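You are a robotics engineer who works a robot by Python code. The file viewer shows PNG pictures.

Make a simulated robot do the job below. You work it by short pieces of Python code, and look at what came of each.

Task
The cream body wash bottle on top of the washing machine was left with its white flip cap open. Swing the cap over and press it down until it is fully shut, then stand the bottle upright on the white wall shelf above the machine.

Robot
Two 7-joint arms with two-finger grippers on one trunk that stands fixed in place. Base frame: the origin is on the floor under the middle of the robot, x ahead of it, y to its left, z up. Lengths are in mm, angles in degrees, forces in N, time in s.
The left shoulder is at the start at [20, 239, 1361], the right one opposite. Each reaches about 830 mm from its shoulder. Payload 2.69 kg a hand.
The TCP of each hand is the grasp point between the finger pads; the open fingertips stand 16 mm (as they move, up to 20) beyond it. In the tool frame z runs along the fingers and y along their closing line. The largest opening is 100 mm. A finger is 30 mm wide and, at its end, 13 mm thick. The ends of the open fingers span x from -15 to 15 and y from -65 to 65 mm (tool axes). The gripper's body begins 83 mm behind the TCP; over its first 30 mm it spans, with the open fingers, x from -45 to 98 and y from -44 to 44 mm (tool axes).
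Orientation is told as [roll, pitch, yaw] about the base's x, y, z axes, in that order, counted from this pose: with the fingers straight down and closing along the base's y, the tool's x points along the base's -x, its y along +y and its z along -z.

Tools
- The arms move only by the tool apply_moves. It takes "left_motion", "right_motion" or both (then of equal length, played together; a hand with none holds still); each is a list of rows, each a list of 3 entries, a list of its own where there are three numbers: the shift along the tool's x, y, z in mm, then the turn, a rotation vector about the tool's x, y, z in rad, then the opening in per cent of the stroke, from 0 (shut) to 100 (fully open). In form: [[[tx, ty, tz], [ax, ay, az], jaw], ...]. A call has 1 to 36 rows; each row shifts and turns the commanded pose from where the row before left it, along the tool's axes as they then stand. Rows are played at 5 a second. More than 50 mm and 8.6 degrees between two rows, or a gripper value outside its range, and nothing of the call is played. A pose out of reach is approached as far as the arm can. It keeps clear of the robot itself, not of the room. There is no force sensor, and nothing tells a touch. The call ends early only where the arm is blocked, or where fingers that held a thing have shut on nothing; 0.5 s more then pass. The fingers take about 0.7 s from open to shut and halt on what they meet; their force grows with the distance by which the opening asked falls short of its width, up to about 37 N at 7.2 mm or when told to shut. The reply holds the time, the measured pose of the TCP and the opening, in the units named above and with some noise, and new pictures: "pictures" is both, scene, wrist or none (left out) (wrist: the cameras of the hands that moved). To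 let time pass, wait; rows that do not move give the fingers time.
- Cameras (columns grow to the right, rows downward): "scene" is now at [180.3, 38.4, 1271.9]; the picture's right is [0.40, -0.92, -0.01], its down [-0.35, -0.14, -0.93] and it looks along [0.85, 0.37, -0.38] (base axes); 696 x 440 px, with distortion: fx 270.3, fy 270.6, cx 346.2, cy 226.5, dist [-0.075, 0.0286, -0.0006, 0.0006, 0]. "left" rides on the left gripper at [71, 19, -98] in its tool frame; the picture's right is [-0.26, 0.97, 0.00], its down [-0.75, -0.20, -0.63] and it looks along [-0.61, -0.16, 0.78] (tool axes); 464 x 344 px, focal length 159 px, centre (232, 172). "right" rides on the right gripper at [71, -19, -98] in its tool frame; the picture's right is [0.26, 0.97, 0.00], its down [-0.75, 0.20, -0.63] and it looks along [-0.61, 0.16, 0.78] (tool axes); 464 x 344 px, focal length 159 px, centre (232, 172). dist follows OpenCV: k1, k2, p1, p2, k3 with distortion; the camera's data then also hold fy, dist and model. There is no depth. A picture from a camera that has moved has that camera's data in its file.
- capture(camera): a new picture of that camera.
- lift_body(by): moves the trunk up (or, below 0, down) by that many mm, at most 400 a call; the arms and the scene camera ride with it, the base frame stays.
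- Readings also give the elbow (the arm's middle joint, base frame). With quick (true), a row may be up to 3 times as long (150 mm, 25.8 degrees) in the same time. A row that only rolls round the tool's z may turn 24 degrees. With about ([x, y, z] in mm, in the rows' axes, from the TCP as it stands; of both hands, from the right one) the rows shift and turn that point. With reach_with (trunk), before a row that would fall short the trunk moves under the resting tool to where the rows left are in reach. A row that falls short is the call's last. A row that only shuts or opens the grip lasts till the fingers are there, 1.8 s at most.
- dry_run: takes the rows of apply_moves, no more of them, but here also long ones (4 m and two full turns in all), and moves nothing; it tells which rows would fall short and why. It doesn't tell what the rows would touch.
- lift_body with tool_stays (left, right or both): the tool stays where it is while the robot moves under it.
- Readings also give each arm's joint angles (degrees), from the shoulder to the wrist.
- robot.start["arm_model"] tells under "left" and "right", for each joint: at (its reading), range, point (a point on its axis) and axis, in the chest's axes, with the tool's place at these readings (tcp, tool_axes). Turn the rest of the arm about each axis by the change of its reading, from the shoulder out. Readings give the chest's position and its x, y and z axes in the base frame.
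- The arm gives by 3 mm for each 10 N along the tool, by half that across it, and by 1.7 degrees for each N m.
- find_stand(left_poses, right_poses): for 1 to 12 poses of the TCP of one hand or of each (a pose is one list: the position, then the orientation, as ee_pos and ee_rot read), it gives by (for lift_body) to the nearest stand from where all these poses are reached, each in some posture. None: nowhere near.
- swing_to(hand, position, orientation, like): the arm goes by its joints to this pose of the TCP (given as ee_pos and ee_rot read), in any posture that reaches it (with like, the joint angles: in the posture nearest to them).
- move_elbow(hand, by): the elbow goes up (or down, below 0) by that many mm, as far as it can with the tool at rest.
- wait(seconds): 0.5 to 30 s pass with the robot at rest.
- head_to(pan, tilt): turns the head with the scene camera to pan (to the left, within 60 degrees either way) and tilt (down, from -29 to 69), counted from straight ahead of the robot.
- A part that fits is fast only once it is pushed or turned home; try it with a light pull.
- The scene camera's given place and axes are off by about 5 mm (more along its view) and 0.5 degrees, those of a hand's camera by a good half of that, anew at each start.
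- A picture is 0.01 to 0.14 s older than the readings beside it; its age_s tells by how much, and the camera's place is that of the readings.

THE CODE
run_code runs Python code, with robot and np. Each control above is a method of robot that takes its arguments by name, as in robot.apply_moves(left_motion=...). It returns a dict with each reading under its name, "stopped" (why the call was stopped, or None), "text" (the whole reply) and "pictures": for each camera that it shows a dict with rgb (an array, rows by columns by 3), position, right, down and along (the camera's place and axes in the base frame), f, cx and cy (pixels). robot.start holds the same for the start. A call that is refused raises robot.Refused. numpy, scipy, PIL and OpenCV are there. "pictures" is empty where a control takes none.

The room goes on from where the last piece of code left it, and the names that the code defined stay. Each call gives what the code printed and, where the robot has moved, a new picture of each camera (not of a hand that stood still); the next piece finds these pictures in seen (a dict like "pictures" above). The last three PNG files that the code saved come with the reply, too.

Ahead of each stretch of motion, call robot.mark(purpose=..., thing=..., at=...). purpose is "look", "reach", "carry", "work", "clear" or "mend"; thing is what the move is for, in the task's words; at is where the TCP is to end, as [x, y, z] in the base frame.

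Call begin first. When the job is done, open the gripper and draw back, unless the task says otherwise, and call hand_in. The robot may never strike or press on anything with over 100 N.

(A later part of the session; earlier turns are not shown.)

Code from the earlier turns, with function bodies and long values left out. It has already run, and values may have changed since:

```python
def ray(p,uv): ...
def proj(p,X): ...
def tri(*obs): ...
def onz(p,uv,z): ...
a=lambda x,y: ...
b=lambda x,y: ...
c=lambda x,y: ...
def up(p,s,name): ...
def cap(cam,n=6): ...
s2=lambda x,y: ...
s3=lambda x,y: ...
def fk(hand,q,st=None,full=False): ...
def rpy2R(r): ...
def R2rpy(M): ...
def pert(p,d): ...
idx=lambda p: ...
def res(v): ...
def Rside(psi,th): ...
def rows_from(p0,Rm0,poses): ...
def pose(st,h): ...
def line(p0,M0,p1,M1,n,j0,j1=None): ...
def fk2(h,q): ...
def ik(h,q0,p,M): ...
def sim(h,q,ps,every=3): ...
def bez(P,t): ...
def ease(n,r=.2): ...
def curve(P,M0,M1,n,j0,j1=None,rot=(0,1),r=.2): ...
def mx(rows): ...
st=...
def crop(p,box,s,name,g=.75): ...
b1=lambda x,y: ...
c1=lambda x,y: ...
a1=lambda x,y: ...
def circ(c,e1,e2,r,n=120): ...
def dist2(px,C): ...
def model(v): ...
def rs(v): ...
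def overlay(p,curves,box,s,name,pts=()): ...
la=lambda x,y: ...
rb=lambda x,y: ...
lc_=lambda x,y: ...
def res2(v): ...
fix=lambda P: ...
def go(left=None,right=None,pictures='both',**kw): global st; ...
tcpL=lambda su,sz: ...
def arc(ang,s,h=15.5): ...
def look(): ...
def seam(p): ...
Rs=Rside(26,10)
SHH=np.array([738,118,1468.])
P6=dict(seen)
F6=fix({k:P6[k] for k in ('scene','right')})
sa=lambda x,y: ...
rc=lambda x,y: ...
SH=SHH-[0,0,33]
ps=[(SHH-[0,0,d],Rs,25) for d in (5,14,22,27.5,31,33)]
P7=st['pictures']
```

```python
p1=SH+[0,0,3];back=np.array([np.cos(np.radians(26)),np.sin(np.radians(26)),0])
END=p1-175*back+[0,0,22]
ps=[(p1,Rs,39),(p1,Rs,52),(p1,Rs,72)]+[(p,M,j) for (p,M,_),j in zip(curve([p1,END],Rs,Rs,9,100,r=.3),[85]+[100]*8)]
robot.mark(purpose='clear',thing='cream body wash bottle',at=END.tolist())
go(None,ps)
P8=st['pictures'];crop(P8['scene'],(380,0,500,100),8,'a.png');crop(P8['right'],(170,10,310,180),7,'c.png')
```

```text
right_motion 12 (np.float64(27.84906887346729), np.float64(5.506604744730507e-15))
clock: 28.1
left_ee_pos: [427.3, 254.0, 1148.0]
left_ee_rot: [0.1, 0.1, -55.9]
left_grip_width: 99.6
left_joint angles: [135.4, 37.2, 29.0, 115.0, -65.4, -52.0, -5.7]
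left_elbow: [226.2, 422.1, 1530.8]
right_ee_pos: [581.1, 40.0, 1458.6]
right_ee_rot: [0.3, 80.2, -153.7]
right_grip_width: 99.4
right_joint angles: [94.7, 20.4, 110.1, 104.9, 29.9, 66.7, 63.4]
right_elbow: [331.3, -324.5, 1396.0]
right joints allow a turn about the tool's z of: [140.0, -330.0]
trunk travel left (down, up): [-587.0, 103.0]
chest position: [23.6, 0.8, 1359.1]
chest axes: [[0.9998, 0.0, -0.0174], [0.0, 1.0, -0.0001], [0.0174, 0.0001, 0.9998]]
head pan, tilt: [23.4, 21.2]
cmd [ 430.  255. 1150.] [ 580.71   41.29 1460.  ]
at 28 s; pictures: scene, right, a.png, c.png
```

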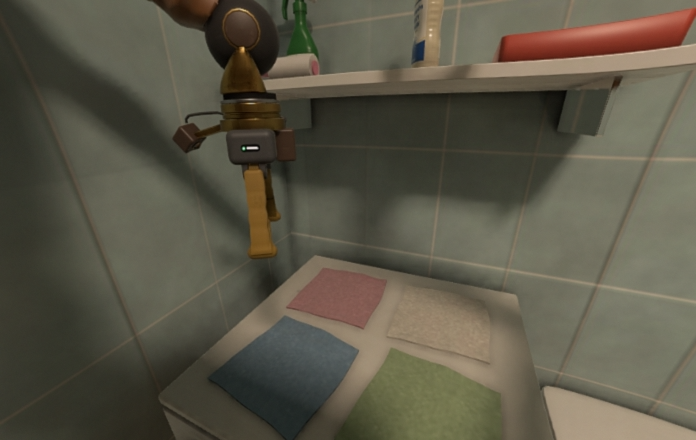

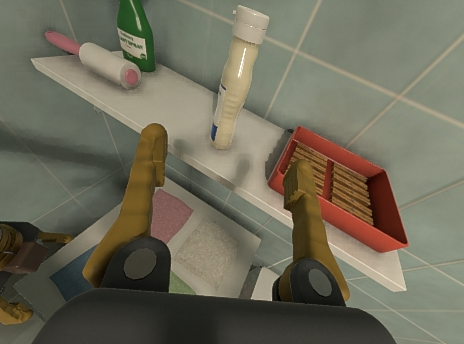

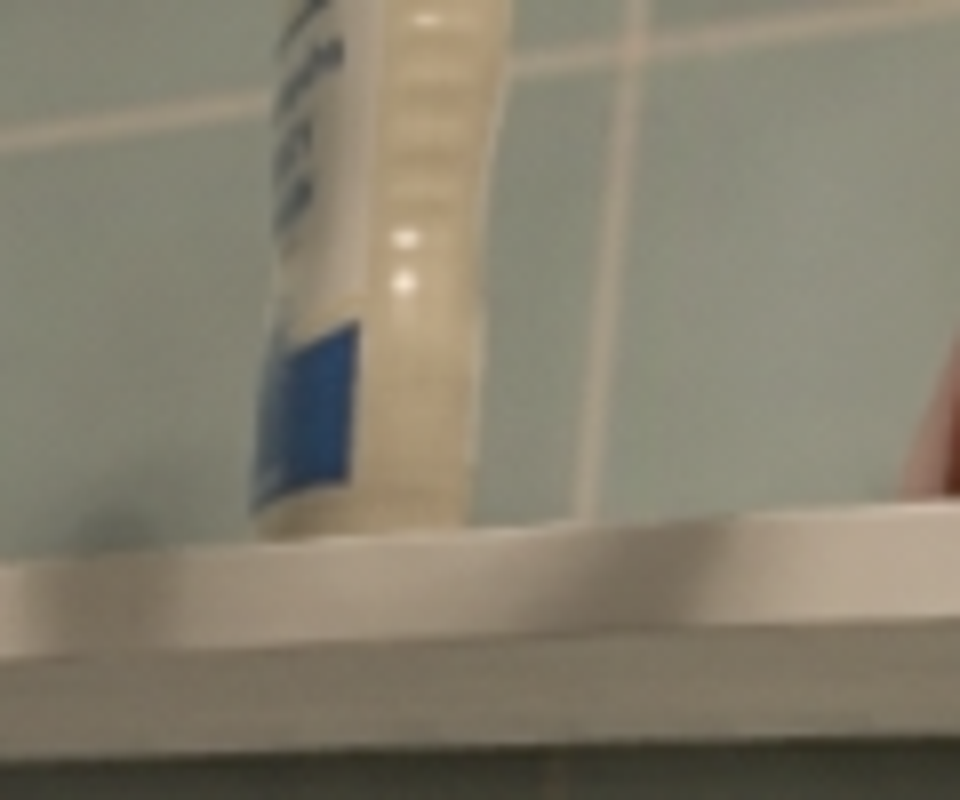

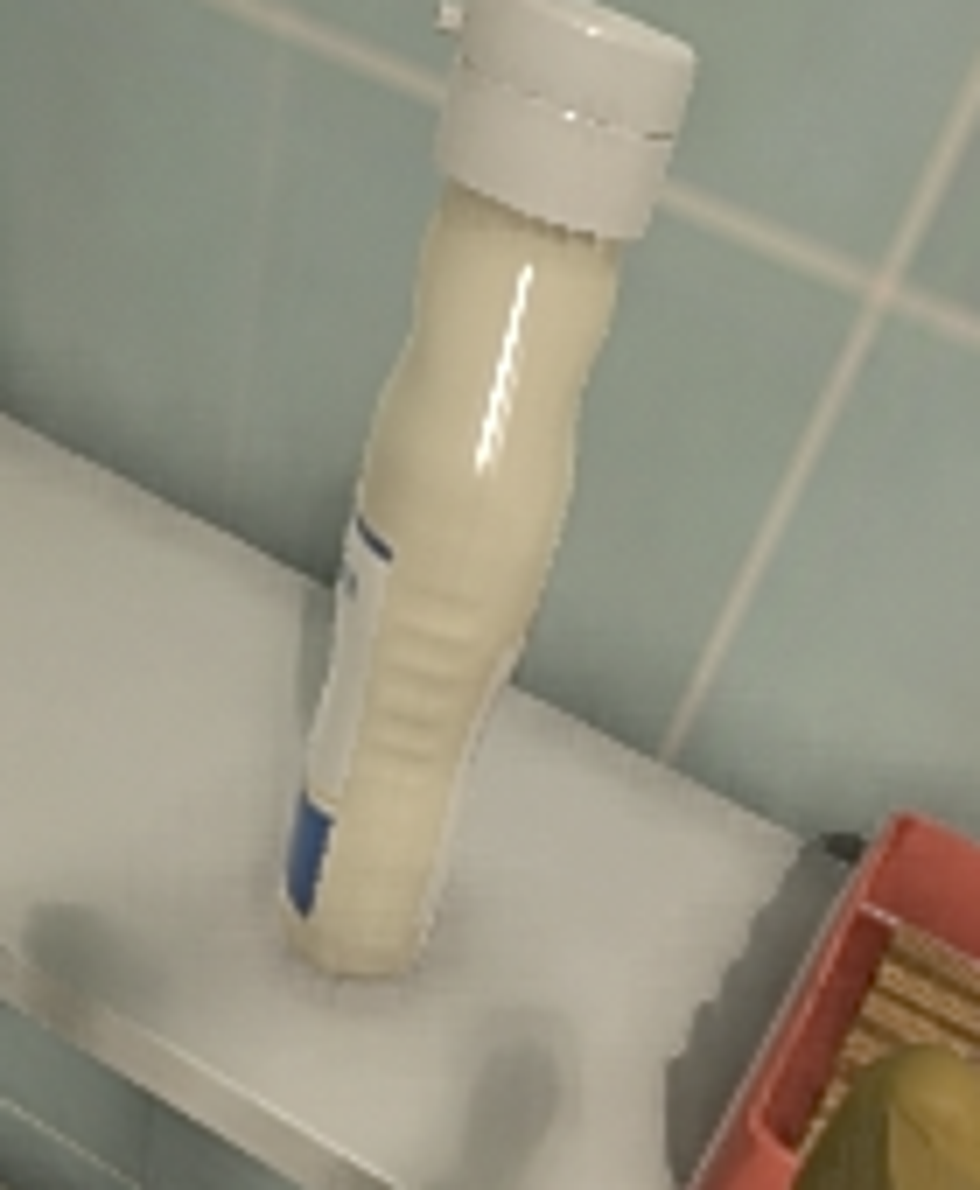

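Request:
hand_in()

```text
Handed in.
```

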